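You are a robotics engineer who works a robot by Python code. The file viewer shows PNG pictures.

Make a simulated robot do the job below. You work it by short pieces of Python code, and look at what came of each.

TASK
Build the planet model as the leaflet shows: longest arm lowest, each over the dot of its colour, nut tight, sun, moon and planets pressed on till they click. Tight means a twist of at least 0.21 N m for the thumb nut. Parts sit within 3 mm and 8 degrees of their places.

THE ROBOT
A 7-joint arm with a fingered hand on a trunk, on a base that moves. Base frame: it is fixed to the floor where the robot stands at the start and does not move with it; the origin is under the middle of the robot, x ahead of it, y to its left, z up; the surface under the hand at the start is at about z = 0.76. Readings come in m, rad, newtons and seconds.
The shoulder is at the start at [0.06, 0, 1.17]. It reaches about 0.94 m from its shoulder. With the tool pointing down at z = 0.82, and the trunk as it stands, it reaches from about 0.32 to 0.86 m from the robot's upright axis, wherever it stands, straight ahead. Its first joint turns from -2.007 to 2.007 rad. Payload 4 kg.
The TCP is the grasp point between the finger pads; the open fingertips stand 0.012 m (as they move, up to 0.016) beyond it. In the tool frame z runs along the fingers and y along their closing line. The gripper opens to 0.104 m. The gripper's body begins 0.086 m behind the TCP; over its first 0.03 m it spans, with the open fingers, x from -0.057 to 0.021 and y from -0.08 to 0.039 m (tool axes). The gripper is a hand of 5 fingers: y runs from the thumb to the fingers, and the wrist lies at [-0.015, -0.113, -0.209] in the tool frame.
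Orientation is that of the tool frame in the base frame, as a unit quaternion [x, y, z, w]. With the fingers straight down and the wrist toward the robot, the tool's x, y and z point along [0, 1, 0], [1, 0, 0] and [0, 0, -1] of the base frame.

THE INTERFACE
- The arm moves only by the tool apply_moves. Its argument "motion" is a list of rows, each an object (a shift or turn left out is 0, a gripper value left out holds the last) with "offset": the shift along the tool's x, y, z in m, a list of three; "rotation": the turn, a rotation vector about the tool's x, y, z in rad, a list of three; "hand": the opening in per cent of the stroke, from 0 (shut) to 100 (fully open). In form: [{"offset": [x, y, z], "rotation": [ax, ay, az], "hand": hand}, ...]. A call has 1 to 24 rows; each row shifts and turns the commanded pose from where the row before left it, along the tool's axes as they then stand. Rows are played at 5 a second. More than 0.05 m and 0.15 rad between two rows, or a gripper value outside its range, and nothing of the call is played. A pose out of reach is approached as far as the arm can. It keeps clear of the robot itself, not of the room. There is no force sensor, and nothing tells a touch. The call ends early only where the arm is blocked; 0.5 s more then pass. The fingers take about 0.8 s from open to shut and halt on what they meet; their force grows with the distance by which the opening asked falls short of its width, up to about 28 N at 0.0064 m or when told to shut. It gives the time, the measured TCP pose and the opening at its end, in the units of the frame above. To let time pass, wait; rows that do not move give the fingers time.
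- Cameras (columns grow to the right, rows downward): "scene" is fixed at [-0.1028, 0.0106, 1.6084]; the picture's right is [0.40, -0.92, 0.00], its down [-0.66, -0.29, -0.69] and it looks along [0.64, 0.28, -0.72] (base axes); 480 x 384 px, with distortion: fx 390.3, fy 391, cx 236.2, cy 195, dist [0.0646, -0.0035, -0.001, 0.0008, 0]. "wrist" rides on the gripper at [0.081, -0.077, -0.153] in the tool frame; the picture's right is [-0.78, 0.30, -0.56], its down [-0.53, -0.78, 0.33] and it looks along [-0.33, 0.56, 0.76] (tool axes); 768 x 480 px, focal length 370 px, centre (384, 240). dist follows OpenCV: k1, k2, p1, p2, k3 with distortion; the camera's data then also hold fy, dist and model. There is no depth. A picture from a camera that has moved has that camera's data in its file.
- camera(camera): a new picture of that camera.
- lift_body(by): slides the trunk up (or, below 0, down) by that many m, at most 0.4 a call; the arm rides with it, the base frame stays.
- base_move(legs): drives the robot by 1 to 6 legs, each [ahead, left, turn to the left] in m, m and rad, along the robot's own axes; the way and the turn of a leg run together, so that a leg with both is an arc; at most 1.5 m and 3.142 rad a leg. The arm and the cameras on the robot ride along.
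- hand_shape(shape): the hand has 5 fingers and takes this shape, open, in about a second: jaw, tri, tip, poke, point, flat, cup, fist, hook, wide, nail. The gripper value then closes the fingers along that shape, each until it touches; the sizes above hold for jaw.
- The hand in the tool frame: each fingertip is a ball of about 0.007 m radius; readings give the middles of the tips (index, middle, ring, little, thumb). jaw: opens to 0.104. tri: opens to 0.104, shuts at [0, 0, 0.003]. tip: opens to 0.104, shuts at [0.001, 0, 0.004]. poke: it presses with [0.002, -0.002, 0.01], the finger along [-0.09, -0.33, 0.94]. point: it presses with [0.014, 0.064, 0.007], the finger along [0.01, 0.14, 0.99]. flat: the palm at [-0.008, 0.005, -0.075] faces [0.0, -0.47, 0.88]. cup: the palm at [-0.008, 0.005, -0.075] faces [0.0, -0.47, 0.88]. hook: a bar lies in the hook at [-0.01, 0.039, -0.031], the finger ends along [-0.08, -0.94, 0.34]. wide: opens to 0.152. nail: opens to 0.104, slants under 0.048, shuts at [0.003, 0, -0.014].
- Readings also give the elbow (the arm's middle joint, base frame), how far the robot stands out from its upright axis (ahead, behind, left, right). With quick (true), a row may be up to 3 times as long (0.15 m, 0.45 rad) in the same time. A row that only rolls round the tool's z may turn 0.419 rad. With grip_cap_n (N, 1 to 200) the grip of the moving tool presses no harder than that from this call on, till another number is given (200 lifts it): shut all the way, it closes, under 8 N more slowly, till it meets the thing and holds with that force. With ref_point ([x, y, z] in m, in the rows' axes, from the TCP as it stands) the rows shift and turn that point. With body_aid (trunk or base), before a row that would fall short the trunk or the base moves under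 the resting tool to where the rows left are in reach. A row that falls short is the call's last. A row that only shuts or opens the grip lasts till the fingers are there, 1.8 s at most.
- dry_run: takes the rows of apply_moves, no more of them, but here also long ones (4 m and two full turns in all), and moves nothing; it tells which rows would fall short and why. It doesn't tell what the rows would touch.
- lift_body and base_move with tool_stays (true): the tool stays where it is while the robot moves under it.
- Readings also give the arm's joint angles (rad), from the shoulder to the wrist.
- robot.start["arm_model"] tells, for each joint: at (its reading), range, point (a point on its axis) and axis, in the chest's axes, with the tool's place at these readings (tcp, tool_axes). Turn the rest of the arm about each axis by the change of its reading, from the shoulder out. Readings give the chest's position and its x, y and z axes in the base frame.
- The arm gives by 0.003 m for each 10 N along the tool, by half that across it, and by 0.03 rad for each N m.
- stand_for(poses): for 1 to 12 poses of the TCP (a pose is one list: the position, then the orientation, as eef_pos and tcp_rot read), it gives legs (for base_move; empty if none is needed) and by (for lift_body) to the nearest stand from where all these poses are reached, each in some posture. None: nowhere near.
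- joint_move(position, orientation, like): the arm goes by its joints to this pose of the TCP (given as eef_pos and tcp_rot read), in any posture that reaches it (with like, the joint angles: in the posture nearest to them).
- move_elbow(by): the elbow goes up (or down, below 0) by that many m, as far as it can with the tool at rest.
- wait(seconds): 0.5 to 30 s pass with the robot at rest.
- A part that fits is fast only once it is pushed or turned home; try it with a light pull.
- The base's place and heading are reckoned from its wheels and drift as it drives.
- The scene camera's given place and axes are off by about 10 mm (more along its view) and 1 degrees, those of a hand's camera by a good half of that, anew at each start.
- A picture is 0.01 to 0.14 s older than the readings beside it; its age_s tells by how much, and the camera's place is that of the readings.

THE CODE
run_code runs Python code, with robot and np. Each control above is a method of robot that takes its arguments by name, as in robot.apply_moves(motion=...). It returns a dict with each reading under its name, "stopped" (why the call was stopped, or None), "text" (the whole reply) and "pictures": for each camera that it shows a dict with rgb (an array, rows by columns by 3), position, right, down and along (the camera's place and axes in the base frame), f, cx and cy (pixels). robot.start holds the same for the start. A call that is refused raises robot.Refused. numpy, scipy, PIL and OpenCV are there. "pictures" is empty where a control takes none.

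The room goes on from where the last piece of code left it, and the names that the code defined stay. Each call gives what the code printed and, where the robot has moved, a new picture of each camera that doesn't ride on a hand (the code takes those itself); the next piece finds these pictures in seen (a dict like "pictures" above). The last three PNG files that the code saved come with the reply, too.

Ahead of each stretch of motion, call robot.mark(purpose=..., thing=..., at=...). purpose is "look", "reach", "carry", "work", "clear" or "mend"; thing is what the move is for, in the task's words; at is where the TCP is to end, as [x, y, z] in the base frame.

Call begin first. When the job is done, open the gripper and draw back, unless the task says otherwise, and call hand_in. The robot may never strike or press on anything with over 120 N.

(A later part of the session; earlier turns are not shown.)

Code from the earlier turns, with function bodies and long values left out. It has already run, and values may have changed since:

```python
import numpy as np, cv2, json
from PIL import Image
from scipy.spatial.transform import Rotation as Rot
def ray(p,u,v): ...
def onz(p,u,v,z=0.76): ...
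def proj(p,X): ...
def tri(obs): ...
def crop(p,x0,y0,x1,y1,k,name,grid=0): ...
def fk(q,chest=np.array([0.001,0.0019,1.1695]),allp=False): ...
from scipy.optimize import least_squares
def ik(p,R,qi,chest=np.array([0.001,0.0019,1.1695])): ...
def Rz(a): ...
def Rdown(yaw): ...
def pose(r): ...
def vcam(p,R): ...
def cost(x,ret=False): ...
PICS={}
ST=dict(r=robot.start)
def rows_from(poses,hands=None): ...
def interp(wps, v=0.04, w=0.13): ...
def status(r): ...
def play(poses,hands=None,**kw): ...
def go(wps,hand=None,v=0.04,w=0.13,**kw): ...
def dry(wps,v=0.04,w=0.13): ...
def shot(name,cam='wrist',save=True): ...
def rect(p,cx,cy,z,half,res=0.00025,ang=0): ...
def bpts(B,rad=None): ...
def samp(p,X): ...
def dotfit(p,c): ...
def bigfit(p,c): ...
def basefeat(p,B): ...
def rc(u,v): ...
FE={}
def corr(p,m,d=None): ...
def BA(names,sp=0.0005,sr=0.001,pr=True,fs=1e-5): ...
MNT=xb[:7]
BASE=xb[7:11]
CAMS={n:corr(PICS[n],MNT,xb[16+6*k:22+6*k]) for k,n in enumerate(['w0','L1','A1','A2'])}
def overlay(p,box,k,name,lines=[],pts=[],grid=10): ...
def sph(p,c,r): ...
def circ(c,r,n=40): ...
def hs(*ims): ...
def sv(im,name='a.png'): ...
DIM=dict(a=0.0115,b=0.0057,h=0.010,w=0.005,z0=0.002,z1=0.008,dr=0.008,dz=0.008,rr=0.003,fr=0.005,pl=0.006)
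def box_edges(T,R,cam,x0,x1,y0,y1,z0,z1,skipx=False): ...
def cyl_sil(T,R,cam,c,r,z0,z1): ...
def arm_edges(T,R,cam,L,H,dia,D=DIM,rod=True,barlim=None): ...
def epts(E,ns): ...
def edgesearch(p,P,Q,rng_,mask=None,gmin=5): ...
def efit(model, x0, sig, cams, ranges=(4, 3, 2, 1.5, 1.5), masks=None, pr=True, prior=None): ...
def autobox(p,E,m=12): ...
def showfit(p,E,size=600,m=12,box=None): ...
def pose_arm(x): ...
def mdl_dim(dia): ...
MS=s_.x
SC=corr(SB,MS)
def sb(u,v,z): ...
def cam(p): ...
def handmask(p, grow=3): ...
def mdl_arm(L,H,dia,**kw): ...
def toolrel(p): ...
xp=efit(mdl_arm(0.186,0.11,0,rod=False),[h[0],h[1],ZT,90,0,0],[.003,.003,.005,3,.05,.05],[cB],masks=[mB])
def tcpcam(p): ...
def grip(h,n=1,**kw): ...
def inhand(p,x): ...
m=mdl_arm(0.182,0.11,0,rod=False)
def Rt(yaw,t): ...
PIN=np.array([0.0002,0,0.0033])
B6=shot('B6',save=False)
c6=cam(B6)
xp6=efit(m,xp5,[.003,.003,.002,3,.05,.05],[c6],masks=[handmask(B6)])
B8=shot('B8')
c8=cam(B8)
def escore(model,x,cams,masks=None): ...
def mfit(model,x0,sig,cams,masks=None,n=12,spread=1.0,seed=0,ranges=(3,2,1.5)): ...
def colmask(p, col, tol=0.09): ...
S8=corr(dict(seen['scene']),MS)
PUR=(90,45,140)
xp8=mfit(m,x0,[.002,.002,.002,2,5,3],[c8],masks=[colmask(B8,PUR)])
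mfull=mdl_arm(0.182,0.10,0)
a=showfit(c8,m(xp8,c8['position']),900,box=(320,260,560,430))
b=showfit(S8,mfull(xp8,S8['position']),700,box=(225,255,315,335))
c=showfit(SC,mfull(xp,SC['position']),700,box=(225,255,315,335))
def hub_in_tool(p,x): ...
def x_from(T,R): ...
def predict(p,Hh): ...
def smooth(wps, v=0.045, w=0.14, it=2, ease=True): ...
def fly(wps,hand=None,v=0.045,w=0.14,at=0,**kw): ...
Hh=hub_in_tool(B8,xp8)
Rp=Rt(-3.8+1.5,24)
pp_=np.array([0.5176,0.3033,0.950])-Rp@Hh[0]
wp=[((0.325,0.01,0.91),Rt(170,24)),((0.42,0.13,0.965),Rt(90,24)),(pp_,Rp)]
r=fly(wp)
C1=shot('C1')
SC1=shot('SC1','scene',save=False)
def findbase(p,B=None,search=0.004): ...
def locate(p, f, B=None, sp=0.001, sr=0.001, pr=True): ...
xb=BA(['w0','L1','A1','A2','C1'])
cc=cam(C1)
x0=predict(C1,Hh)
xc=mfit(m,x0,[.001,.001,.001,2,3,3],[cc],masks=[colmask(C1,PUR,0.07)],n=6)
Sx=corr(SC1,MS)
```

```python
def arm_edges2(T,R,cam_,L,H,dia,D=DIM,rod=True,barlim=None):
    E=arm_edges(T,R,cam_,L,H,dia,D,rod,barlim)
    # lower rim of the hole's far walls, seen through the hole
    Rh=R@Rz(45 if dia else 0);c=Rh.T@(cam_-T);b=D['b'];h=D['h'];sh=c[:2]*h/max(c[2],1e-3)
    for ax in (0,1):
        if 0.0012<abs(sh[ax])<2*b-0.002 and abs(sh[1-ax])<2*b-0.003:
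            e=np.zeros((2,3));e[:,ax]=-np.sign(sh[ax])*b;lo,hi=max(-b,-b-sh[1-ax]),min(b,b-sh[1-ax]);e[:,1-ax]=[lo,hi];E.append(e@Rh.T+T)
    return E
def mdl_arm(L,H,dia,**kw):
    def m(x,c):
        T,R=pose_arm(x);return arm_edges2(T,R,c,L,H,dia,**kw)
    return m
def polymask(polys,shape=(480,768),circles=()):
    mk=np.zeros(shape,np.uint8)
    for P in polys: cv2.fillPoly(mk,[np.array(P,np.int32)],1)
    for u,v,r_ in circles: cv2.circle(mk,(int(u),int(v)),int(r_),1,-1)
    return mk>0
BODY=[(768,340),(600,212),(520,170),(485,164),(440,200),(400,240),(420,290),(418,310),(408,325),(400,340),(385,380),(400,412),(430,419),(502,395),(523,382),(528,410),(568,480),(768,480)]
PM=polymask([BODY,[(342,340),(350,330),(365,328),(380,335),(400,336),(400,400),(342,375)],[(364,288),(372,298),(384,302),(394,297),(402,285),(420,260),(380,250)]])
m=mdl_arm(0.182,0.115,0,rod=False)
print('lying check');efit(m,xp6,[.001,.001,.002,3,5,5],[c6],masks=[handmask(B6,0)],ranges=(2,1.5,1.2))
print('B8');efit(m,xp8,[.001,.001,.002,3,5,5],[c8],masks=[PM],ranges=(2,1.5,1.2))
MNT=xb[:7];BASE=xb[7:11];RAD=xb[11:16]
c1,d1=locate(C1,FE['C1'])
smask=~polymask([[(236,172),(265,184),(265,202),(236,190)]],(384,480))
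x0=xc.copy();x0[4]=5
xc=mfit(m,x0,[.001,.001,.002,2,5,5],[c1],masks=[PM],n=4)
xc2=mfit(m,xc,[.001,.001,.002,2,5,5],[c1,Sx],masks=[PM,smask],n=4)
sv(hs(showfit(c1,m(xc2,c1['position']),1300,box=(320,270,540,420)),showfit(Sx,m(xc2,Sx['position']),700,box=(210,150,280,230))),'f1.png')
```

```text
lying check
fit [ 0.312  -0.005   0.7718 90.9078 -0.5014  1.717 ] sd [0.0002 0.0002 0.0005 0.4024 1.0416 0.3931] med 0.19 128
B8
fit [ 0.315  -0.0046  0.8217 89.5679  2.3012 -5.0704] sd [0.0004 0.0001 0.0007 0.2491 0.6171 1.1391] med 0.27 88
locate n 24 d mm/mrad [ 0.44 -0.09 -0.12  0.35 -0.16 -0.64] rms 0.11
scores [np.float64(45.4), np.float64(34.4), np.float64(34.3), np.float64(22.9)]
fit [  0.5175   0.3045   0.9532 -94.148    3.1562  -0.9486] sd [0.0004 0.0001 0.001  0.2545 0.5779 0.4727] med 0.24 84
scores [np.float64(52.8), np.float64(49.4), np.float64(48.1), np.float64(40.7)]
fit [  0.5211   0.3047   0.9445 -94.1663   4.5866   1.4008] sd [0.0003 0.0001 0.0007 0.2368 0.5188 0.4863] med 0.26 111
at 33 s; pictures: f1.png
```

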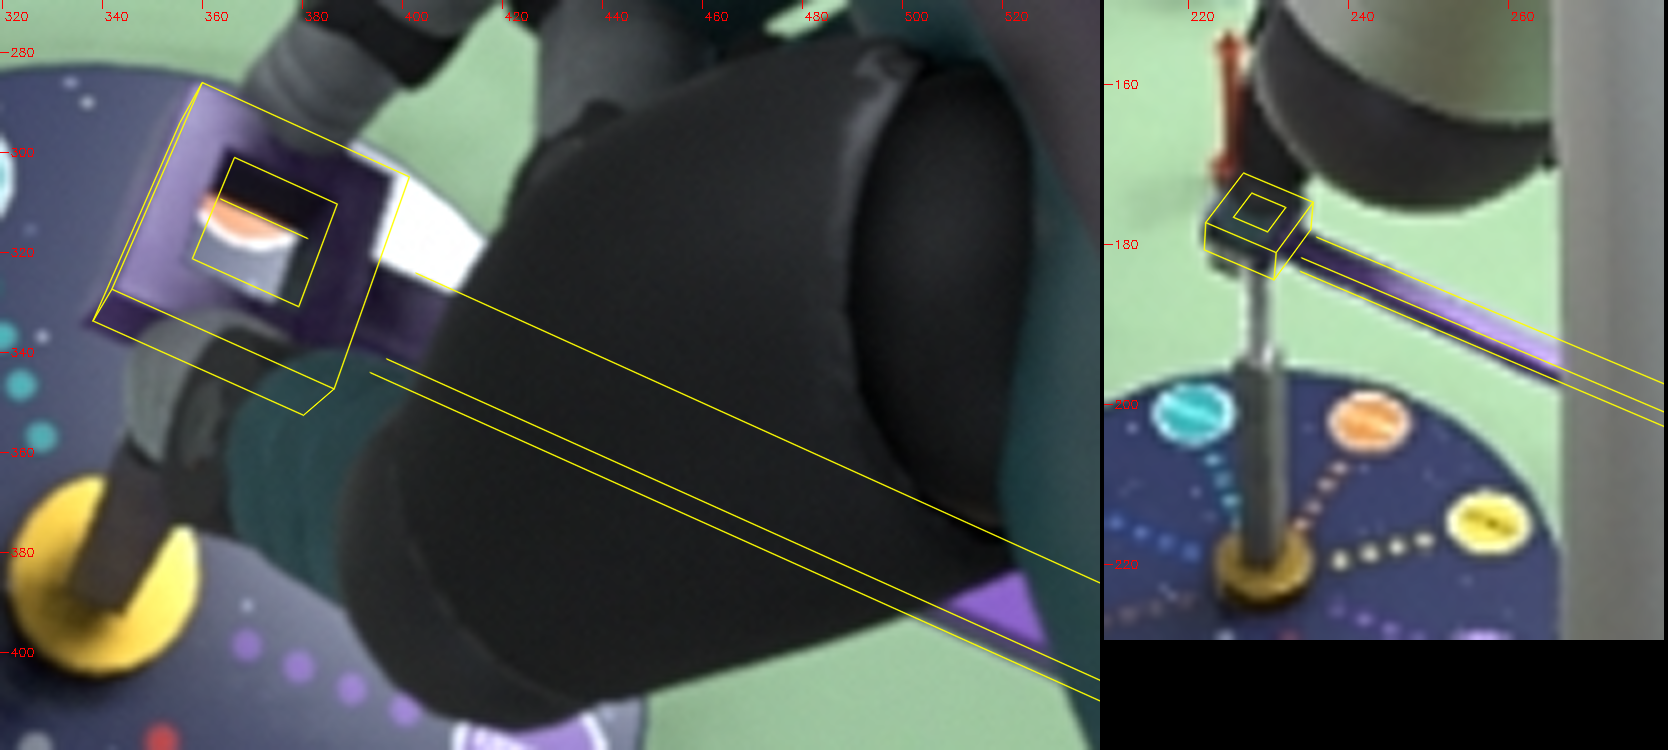

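```python
def ptfit(c,x0,sig,pts,lines=(),dia=0,extra=None):
    # pts: (hub-local xyz, uv) ; lines: (arm-local A, B, uv)
    x0=np.array(x0,float);sig=np.array(sig,float)
    def f(y):
        x=y*sig;T,R=pose_arm(x);Rh=R@Rz(45*dia);o=[(x-x0)/sig]
        for X,uv in pts: o.append((proj(c,T+Rh@np.array(X))-uv)/0.4)
        for A,B,uv in lines:
            a,b=proj(c,T+R@np.array(A)),proj(c,T+R@np.array(B));t=(b-a)/np.linalg.norm(b-a);o.append([((uv[0]-a[0])*t[1]-(uv[1]-a[1])*t[0])/0.3])
        if extra: o.append(extra(x))
        return np.concatenate(o)
    s=least_squares(f,x0/sig,loss='soft_l1');x=s.x*sig
    print('ptfit',x,'sd',np.sqrt(np.diag(np.linalg.inv(s.jac.T@s.jac)))*sig,'\n res',(s.fun[6:]*.4).round(1));return x
a,b,h,w=0.012,0.0058,0.012,0.005
# arm x points to picture right, arm y = far side
pts=[((-a,a,h),(358.8,285.9)),((-a,-a,h),(342.2,327.6)),((-a,-a,0),(335.6,334.2)),((a,a,h),(398.8,304.8)),((-b,b,h),(364.8,299.1)),((-b,-b,h),(355.6,320.9)),((b,b,0),(379.6,316.2)),((b,b,h),(385.9,308.8)),((b,-b,h),(379.5,331.4))]
lines=[((0,-w,0),(.1,-w,0),(501.9,392.8)),((0,-w,0),(.1,-w,0),(531.9,405.5)),((0,-w,.006),(.1,-w,.006),(509.1,390.2)),((0,-w,.006),(.1,-w,.006),(528.6,399.1)),((0,w,.006),(.1,w,.006),(394,321.2)),((0,w,.006),(.1,w,.006),(410,327.8))]
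xc3=ptfit(c1,xc,[.002,.002,.003,3,6,6],pts,lines)
print(inhand(C1,xc3))
sv(hs(showfit(c1,m(xc3,c1['position']),1300,box=(320,270,540,420)),showfit(Sx,m(xc3,Sx['position']),700,box=(210,150,280,230))),'f1.png')
```

```text
ptfit [  0.5195   0.306    0.9469 -92.123    8.2393  -2.0468] sd [0.0007 0.0003 0.0017 0.6237 1.7418 1.0818] 
 res [-0.8 -0.5 -0.5 -0.2  0.2  0.5  1.1 -0.6  0.4  1.5  2.1  0.1 -1.4  1.3 -0.1  1.  -0.3 -1.  -0.5 -0.1  0.7  0.2 -0.7 -0.1]
(array([-0.0022, -0.0001,  0.0131]), array([8.3085, 1.7366, 0.1472]))
at 33 s; pictures: f1.png
```

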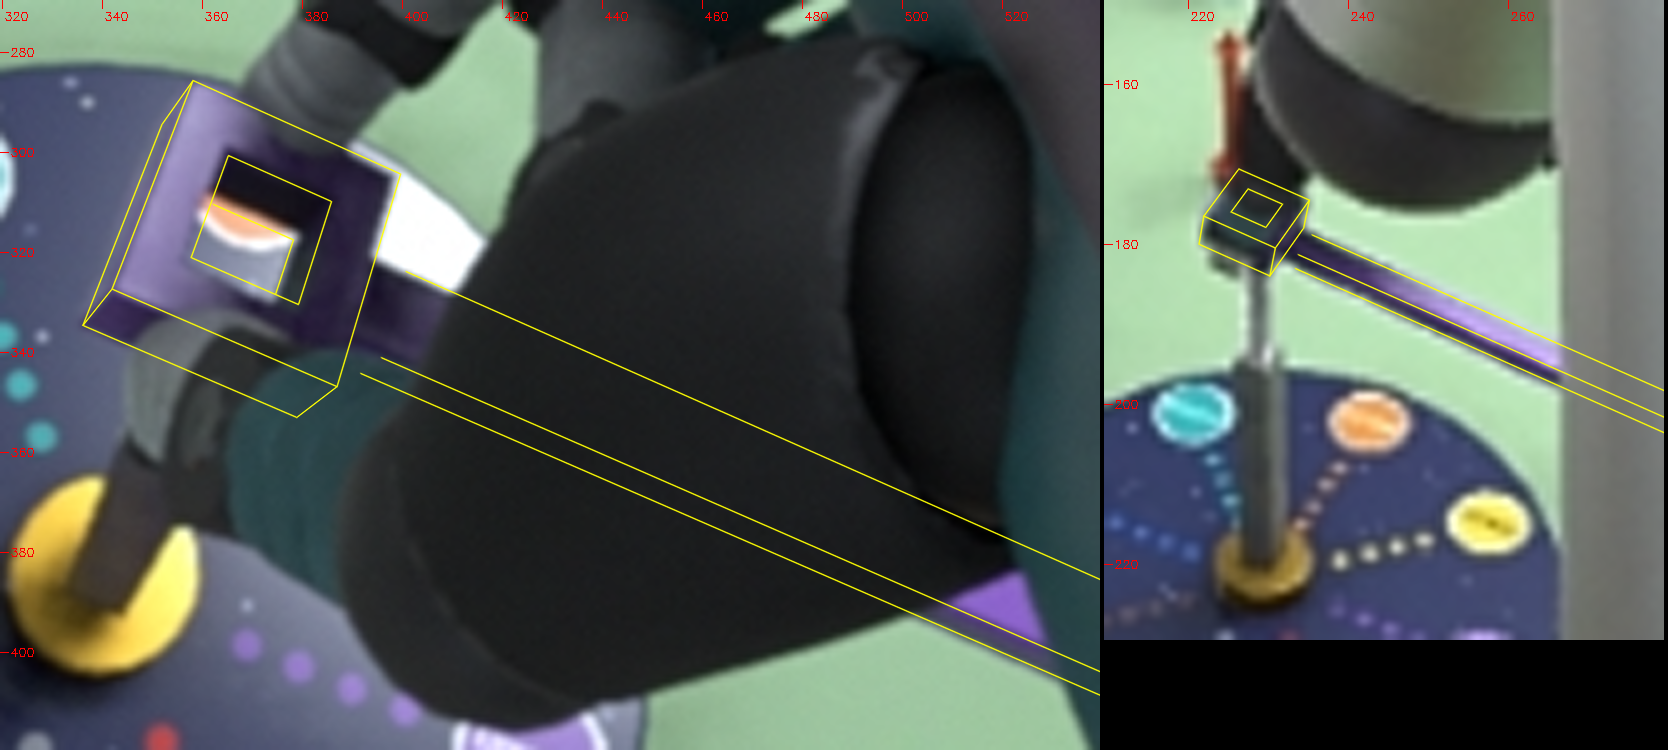

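```python
def shot(name,cam_='wrist',save=False):
    r=robot.camera(camera=cam_);p=dict(r['pictures'][cam_]);p['tp'],p['tR']=pose(ST['r']);p['r']={k:v for k,v in ST['r'].items() if k!='pictures'}
    p['cp'],p['cR']=ST['p'].copy(),ST['R'].copy();PICS[name]=p
    if cam_=='wrist':
        tp,tR=tcpcam(p);print(name,'cam-cmd mm',((tp-ST['p'])*1e3).round(1),'deg',np.degrees(Rot.from_matrix(tR@ST['R'].T).as_rotvec()).round(2))
    if save: Image.fromarray(p['rgb']).save(name+'.png')
    return p
print(tcpcam(C1)[0]-ST['p'])
def moved(dR,frm,to):
    # commanded pose after turning by dR about point frm and shifting it to 'to'
    return np.array(to)+dR@(ST['p']-np.array(frm)),dR@ST['R']
xe=np.array([0.5190,0.3056,0.948,-92.6,7,-2.5]);T,R=pose_arm(xe);mid=T+R@[0,0,.006]
_,Rw=pose_arm([0,0,0,-93.7,1.5,0]);dR=Rw@R.T
PXY=np.array([0.5176,0.3043])
p1,R1=moved(dR,mid,np.r_[PXY,0.944]);p2=p1-[0,0,0.018]
r=go([(p1,R1,0.006),(p2,R1,0.006)],w=0.05)
C2=shot('C2');FE['C2']=findbase(C2);c2,d2=locate(C2,FE['C2'])
Sx=corr(shot('S','scene'),MS)
xq=np.r_[PXY,0.920,-93.7,1.5,0]
sv(hs(crop(C2,325,270,425,370,9,None,10),overlay(c2,(325,270,425,370),9,None,m(xq,c2['position'])+[(circ(np.r_[PXY,0.932],0.004),(255,0,0))])),'f1.png')
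```

```text
[-0.0002  0.0019  0.0005]
t 34.2 pos [0.5181 0.3019 0.9318] err mm [0.2 1.2 0.1] rot err deg [-0.19  0.04  0.27] w 0.0136 stop None q [-0.67  0.73 -0.08  1.92  0.6  -0.27  0.14]
C2 cam-cmd mm [-0.2  1.7  1.8] deg [-0.18  0.26  0.33]
locate n 21 d mm/mrad [ 0.1  -0.46 -0.4  -0.04  0.09  0.14] rms 0.11
at 34 s; pictures: scene, f1.png
```

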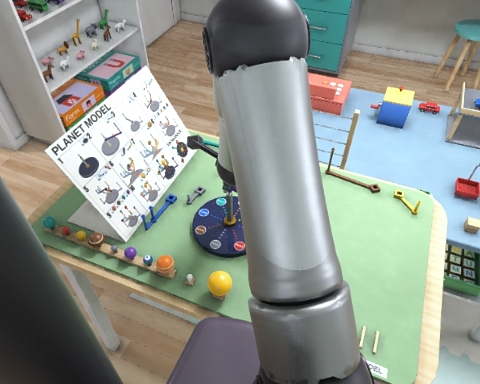

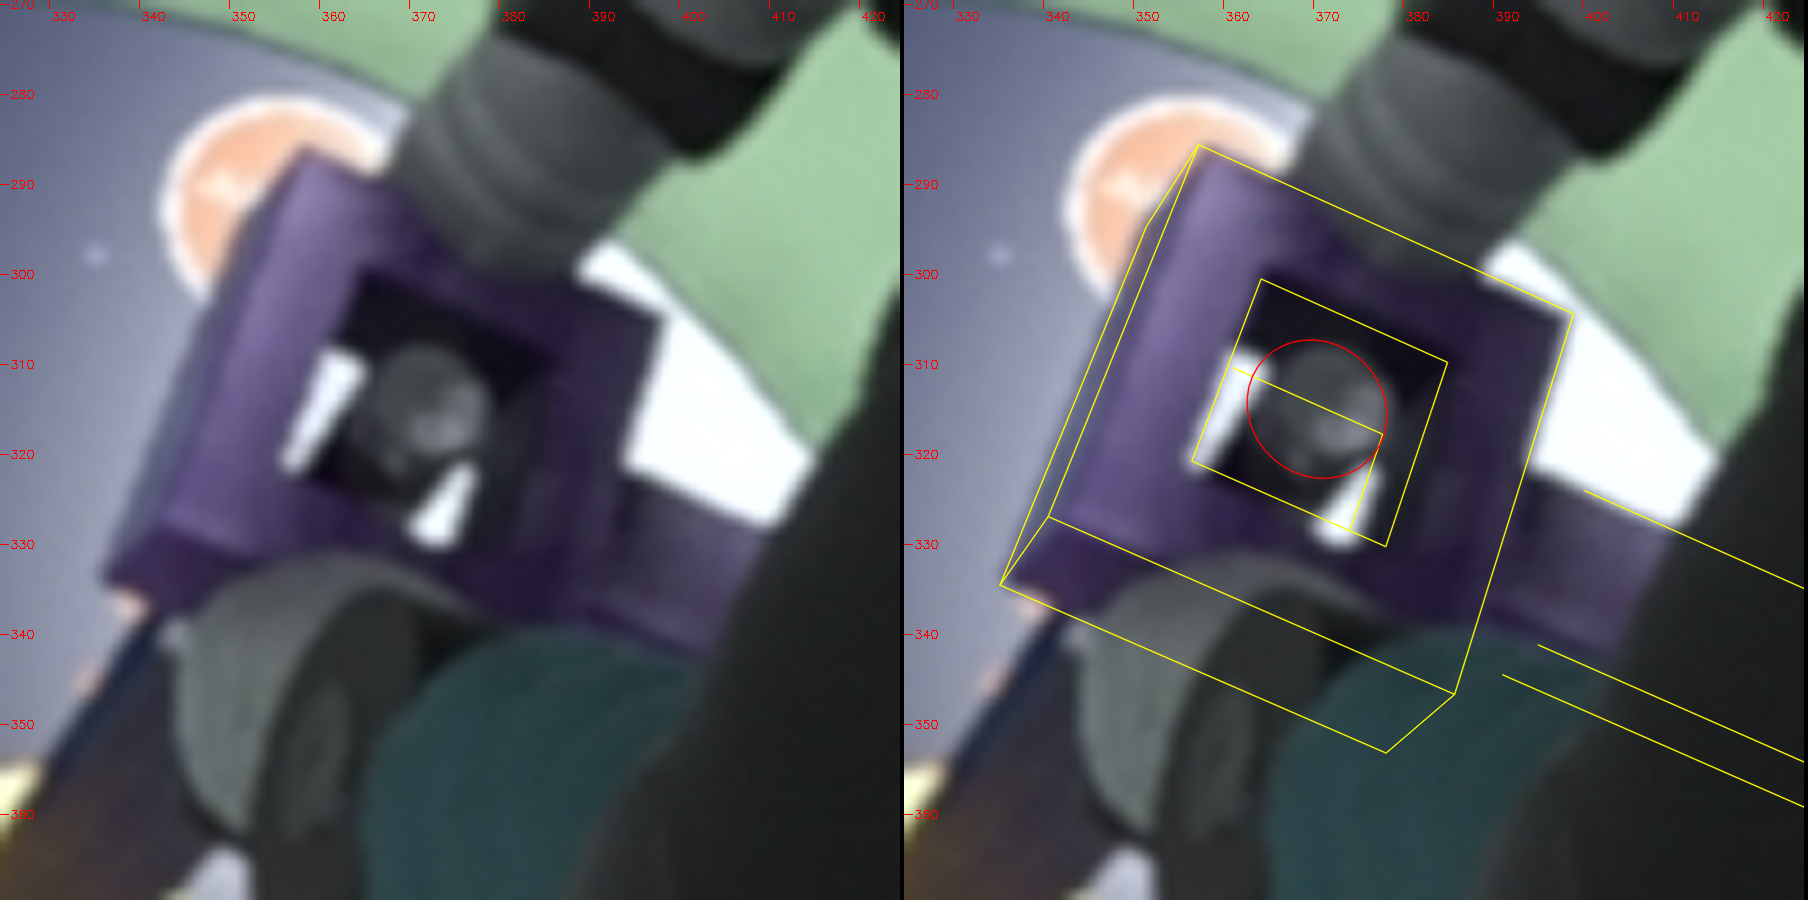

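```python
r=go([(ST['p']-[0,0,0.012],None,0.006),(ST['p']-[0,0,0.036],None,0.004)])
C3=shot('C3');FE['C3']=findbase(C3);c3,d3=locate(C3,FE['C3']);print(r['fingertips'])
PXY=np.array([0.5176,0.3037])
xq=np.r_[PXY,0.884,-93.7,1.5,0]
sv(hs(crop(C3,325,255,425,370,8,None,10),overlay(c3,(325,255,545,420),5,None,m(xq,c3['position'])+[(circ(np.r_[PXY,0.932],0.004),(255,0,0))])),'f1.png')
```

```text
t 36.3 pos [0.5179 0.302  0.8985] err mm [0.  1.3 2.8] rot err deg [-0.01  0.05  0.2 ] w 0.014 stop None q [-0.62  0.82 -0.02  1.9   0.55 -0.35  0.18]
C3 cam-cmd mm [ 0.3 -0.3  1.2] deg [-0.2   0.16  0.34]
locate n 21 d mm/mrad [-0.28  1.36  1.3   0.66  0.03 -1.31] rms 0.13
[[0.0, 0.0142, 0.0042], [-0.0092, -0.0033, -0.06], [-0.0254, -0.0042, -0.0658], [-0.0369, -0.0056, -0.0712], [0.0015, -0.0177, 0.0025]]
at 36 s; pictures: scene, f1.png
```

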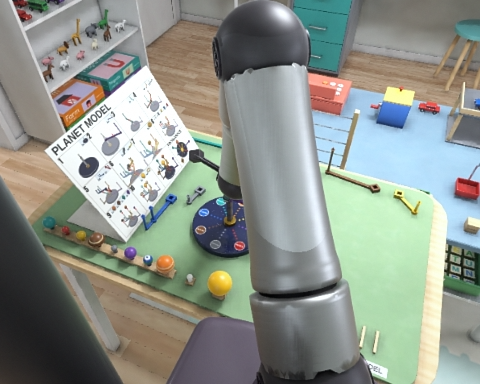

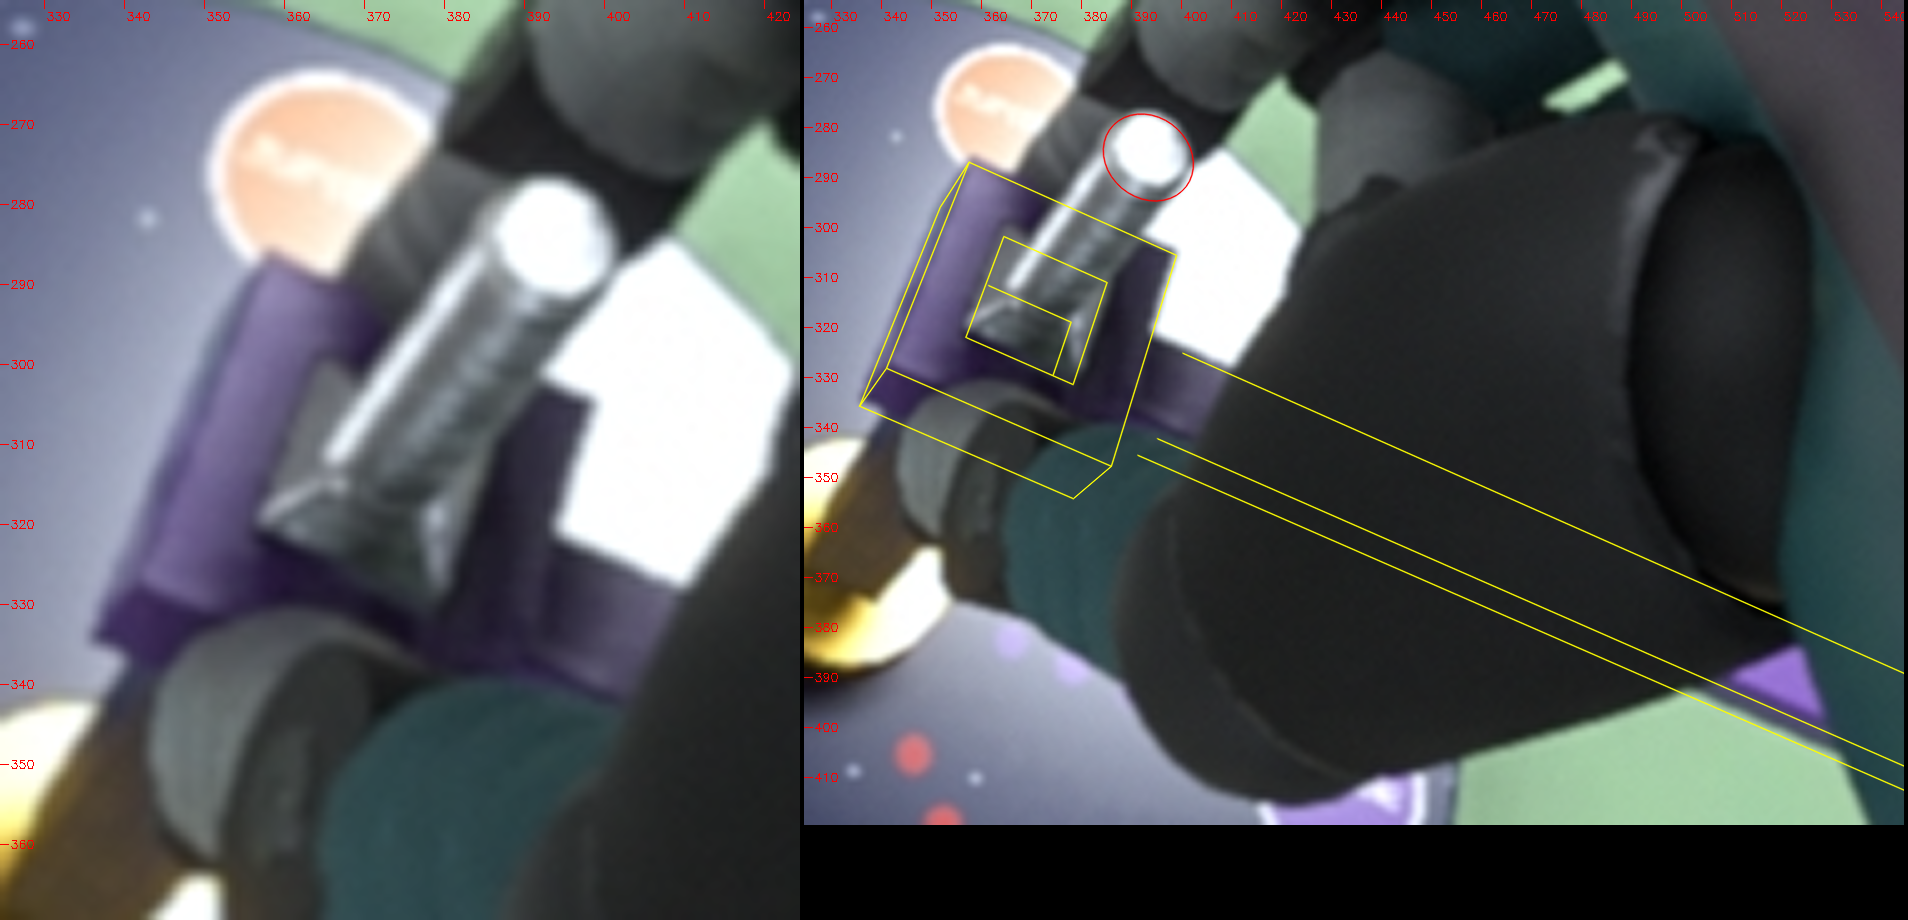

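```python
def tilted(dt,dz,pin=None):
    pin=PIN if pin is None else pin
    Rn=ST['R']@Rot.from_euler('y',dt,degrees=True).as_matrix();return ST['p']+ST['R']@pin-Rn@pin+[0,0,dz],Rn
p1,R1=tilted(6.5,-0.02)
r=go([(p1,R1,0.007),(p1-[0,0,0.052],R1,0.01)],w=0.04)
C4=shot('C4',save=True);FE['C4']=findbase(C4);c4,d4=locate(C4,FE['C4']);print(r['fingertips'])
xq=np.r_[PXY,0.815,-93.7,0,0]
sv(overlay(c4,(300,170,545,420),5,None,m(xq,c4['position'])+[(circ(np.r_[PXY,0.932],0.004),(255,0,0)),(circ(np.r_[PXY,0.803],0.016),(255,0,0))]),'f1.png')
```

```text
t 38.5 pos [0.5166 0.3002 0.8266] err mm [-1.2 -0.2  3. ] rot err deg [ 0.   -0.06  0.25] w 0.014 stop None q [-0.4   1.05  0.18  1.85  0.26 -0.59  0.34]
C4 cam-cmd mm [-0.3  0.4  2.4] deg [-0.02  0.11  0.43]
locate n 18 d mm/mrad [ 0.77  0.4   0.51  0.36  0.09 -0.54] rms 0.13
[[0.0, 0.0142, 0.0042], [-0.0092, -0.0033, -0.06], [-0.0254, -0.0042, -0.0658], [-0.0369, -0.0056, -0.0712], [0.0015, -0.0177, 0.0025]]
at 38 s; pictures: scene, C4.png, f1.png
```

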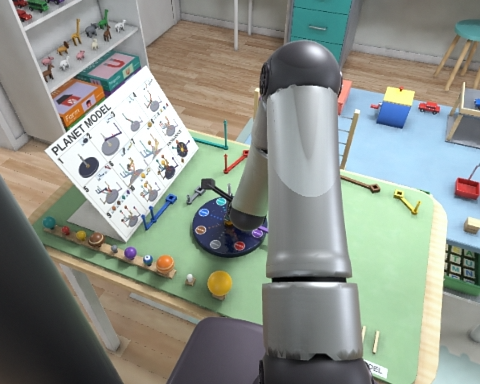

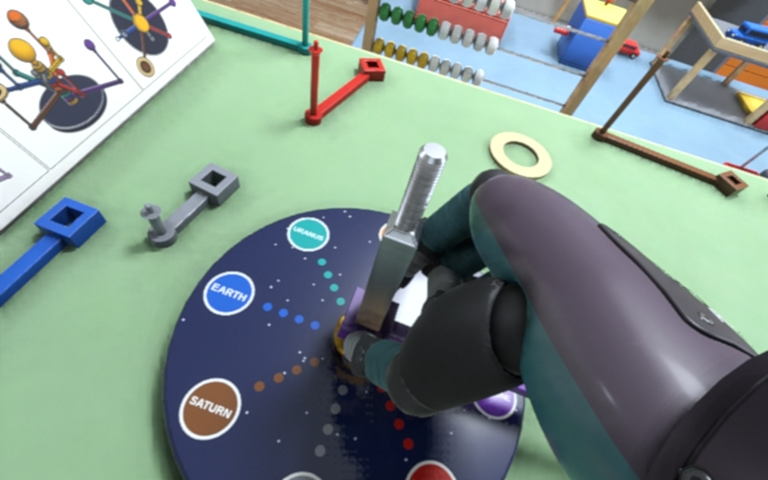

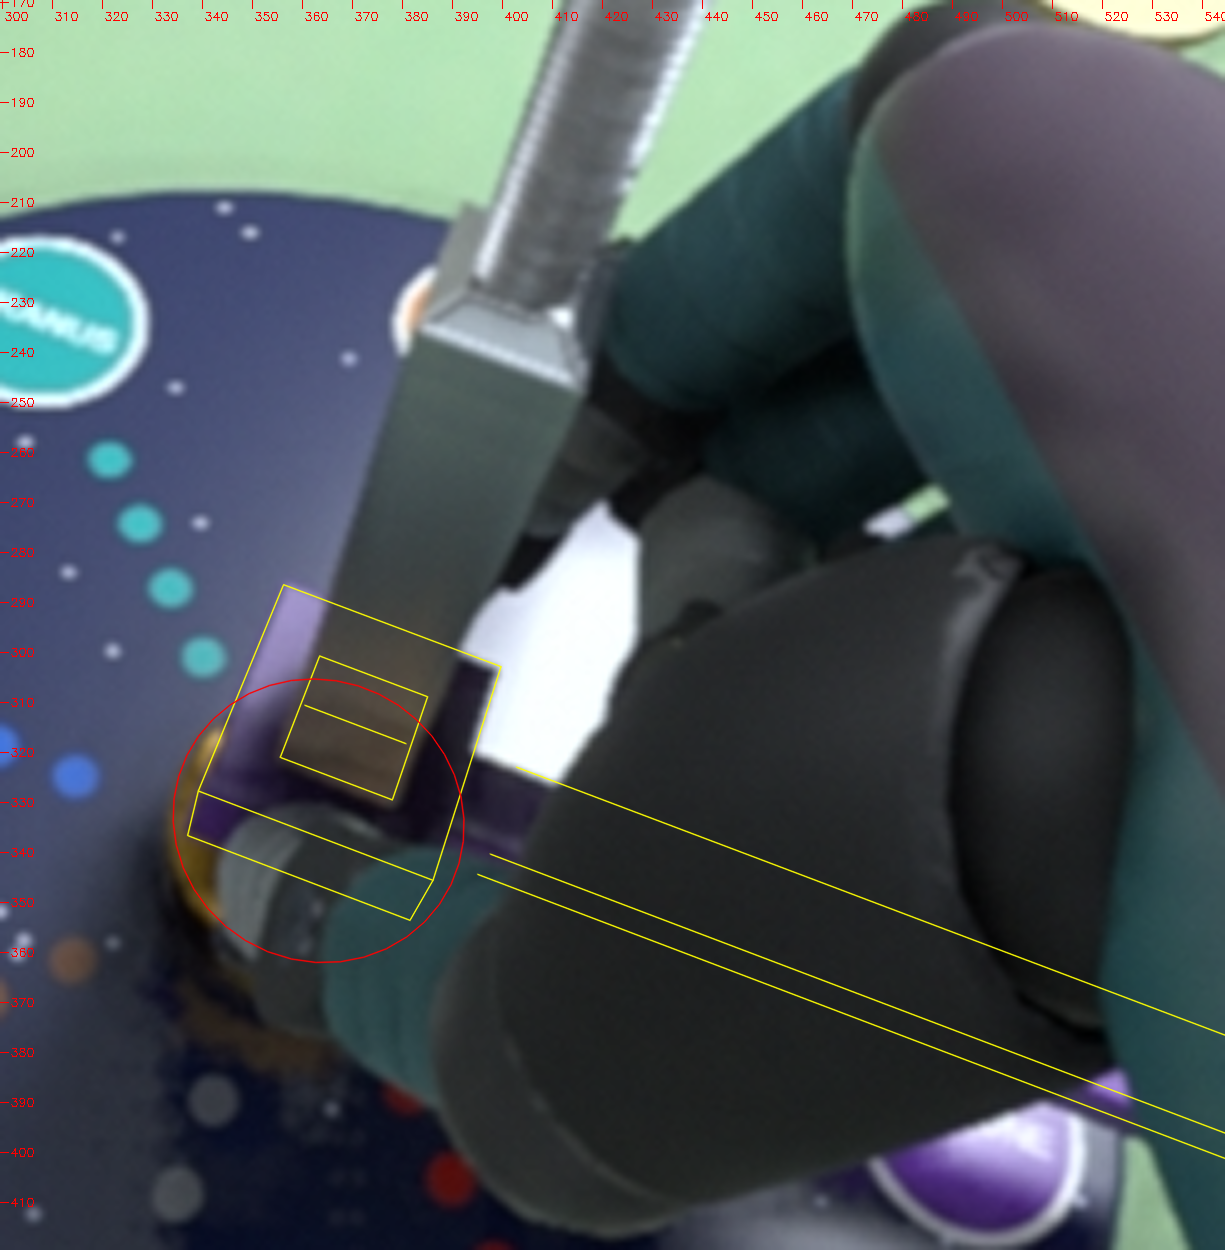

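```python
r=go([(ST['p']-[0,0,0.0135],None,0.005)])
C5=shot('C5');FE['C5']=findbase(C5);c5,d5=locate(C5,FE['C5']);print(r['fingertips'])
xq=np.r_[PXY,0.802,-93.7,0,0]
def post_edges(x,c):
    # x: cx,cy,ang,half,z0,z1,rs,ztop
    T=np.array([x[0],x[1],0]);R=Rz(x[2]);E=box_edges(T,R,c,-x[3],x[3],-x[3],x[3],x[4],x[5])
    E=[e for e in E if max(e[0][2],e[1][2])>x[4]+.01]
    return E+cyl_sil(T,R,c,np.zeros(2),x[6],x[5]+.008,x[7]-.003)+[circ([x[0],x[1],x[7]],x[6]-0.0006,17)]
xb=BA(['w0','L1','A1','A2','C1','C2','C3','C4','C5'],sp=0.0007,sr=0.0012)
MNT=xb[:7];BASE=xb[7:11];RAD=xb[11:16]
for n in ['w0','L1','A1','A2','C1','C2','C3','C4','C5']: CAMS[n]=locate(PICS[n],FE[n],pr=False)[0]
cs=[CAMS[n] for n in ['A1','A2','C4','C5']]
xpost=efit(post_edges,[0.5176,0.3037,-3.7,0.0055,0.83,0.899,0.004,0.931],[.001,.001,1,.0005,1e-5,.002,.0005,.002],cs,ranges=(3,2,1.5,1.2))
sv(hs(overlay(CAMS['C5'],(300,100,545,420),4,None,m(xq,c5['position'])+post_edges(xpost,c5['position'])),crop(C5,390,100,470,250,8,None,10)),'f1.png')
```

```text
t 39.6 pos [0.5172 0.3006 0.8131] err mm [-0.6  0.2  3. ] rot err deg [ 0.   -0.06  0.25] w 0.014 stop None q [-0.4   1.09  0.18  1.83  0.25 -0.61  0.34]
C5 cam-cmd mm [-0.2  0.3  2.8] deg [0.04 0.06 0.42]
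locate n 17 d mm/mrad [0.41 0.48 0.09 0.18 0.39 0.  ] rms 0.18
[[0.0, 0.0142, 0.0042], [-0.0092, -0.0033, -0.06], [-0.0254, -0.0042, -0.0658], [-0.0369, -0.0056, -0.0712], [0.0015, -0.0177, 0.0025]]
cost 118.06125003139644 489
mount [ 0.0042 -0.0029  0.0029  0.0017 -0.0001  0.0045  0.    ] [0.0008 0.0008 0.0012 0.0012 0.0014 0.0023 0.    ]
base [ 0.5175  0.3044  0.7878 -3.8209] [0.0007 0.0007 0.0013 0.1499]
rad [0.0278 0.0378 0.0477 0.0578 0.0815] 0.00025924155167530646
w0 [-0.95 -0.32 -0.06 -0.19  0.9   0.93]
L1 [ 0.15  0.06 -0.31 -0.05 -0.1   0.58]
A1 [ 0.18  0.05  0.4  -0.08 -0.12  0.5 ]
A2 [-0.11 -0.14 -0.04  0.33 -0.63 -0.2 ]
C1 [ 0.34 -0.32 -0.32  0.17 -0.34 -0.58]
C2 [ 0.01 -0.63 -0.54 -0.41  0.17  0.28]
C3 [-0.42  0.97  1.1   1.11  0.08 -1.13]
C4 [ 0.5   0.17  0.19  0.39 -0.21 -0.46]
C5 [ 0.16  0.26 -0.21  0.15  0.27  0.13]
fit [ 0.5176  0.3043 -2.9309  0.006   0.83    0.8993  0.0038  0.931 ] sd [0.0001 0.     0.2402 0.     0.     0.0001 0.     0.0001] med 0.22 486
at 40 s; pictures: scene, f1.png
```

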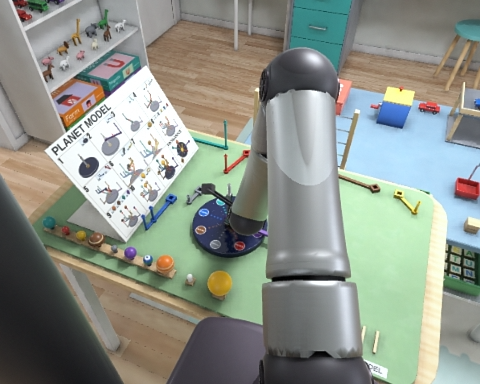

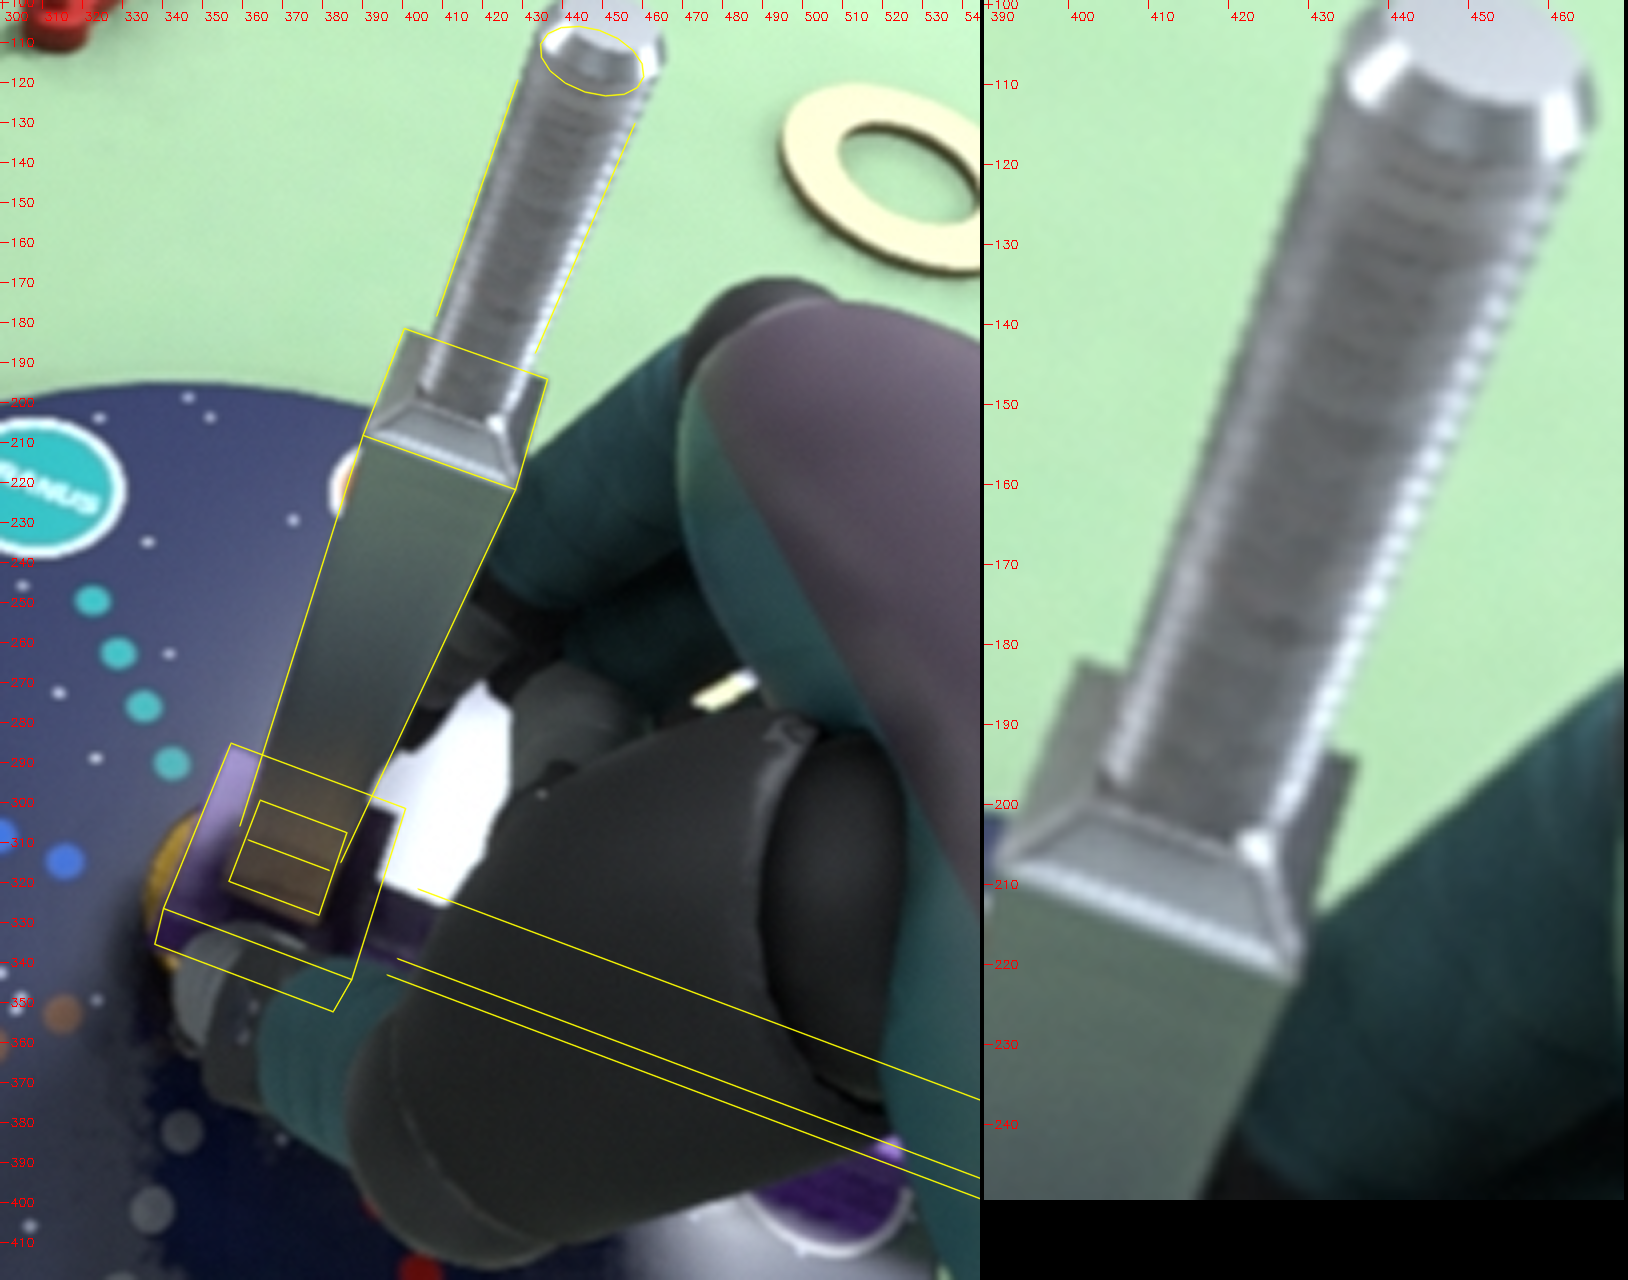

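```python
def truepose(p,B=None):
    f=findbase(p,B);c,d=locate(p,f,B);tp,tR=tcpcam(p);Rd=Rot.from_rotvec(d[3:]).as_matrix()
    t=p['position']+d[:3]+Rd@(tp-p['position']);print('  true-cmd mm',((t-p['cp'])*1e3).round(1),'true',t);return c,t,Rd@tR
truepose(C4);truepose(C5)
r=go([(ST['p']-[0,0,0.002],None,0.005)])
C6=shot('C6');c6=truepose(C6)[0]
robot.mark(purpose='clear',thing='purple arm',at=(ST['p']+[0,0,0.15]).tolist())
grip(38)
r=go([(ST['p']+[0,0,0.012],None,0.012),(ST['p']+[0,-0.005,0.06],None,0.025)])
C7=shot('C7');c7=truepose(C7)[0]
xq=np.r_[0.5176,0.3043,0.802,-93.7,0,0]
xs=efit(m,xq,[.0003,.0003,.003,1,1,1],[c7],masks=[handmask(C7,0)])
sv(hs(crop(C5,330,270,540,410,3,None),crop(C6,330,270,540,410,3,None)),'f1.png');sv(overlay(c7,(280,240,560,460),4,None,m(xs,c7['position'])),'f2.png')
```

```text
locate n 18 d mm/mrad [ 0.53  0.2   0.2   0.26 -0.09 -0.45] rms 0.13
  true-cmd mm [0.3 0.6 2.6] true [0.5181 0.301  0.8261]
locate n 17 d mm/mrad [ 0.15  0.28 -0.22  0.07  0.2   0.1 ] rms 0.18
  true-cmd mm [-0.1  0.6  2.6] true [0.5177 0.301  0.8126]
t 40.1 pos [0.5172 0.3005 0.8127] err mm [-0.6  0.1  4.6] rot err deg [ 0.08 -0.14  0.24] w 0.014 stop None q [-0.4   1.1   0.18  1.83  0.25 -0.61  0.34]
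C6 cam-cmd mm [-0.3  0.2  4.4] deg [0.08 0.04 0.42]
locate n 16 d mm/mrad [ 0.2   0.21 -0.31  0.2  -0.01  0.03] rms 0.13
  true-cmd mm [-0.1  0.4  4.1] true [0.5178 0.3008 0.8122]
t 41.6 pos [0.5172 0.3012 0.8099] err mm [-0.6  0.8  1.8] rot err deg [ 0.   -0.06  0.25] w 0.0404 stop None q [-0.4   1.1   0.18  1.83  0.25 -0.61  0.34]
t 42.7 pos [0.5158 0.2954 0.8704] err mm [-2.   0.   2.3] rot err deg [ 0.   -0.06  0.25] w 0.0404 stop None q [-0.4   0.92  0.17  1.92  0.29 -0.52  0.32]
C7 cam-cmd mm [-3.3  0.2  3. ] deg [-0.03  0.01  0.32]
locate n 18 d mm/mrad [ 1.54  0.3  -1.22  0.28 -0.27 -0.13] rms 0.17
  true-cmd mm [-1.7  0.5  1.8] true [0.5161 0.2959 0.8699]
fit [  0.5186   0.3043   0.7959 -94.335    0.3993  -6.2535] sd [0.0005 0.0002 0.0015 0.2809 0.8665 1.6637] med 0.12 56
at 43 s; pictures: scene, f1.png, f2.png
```

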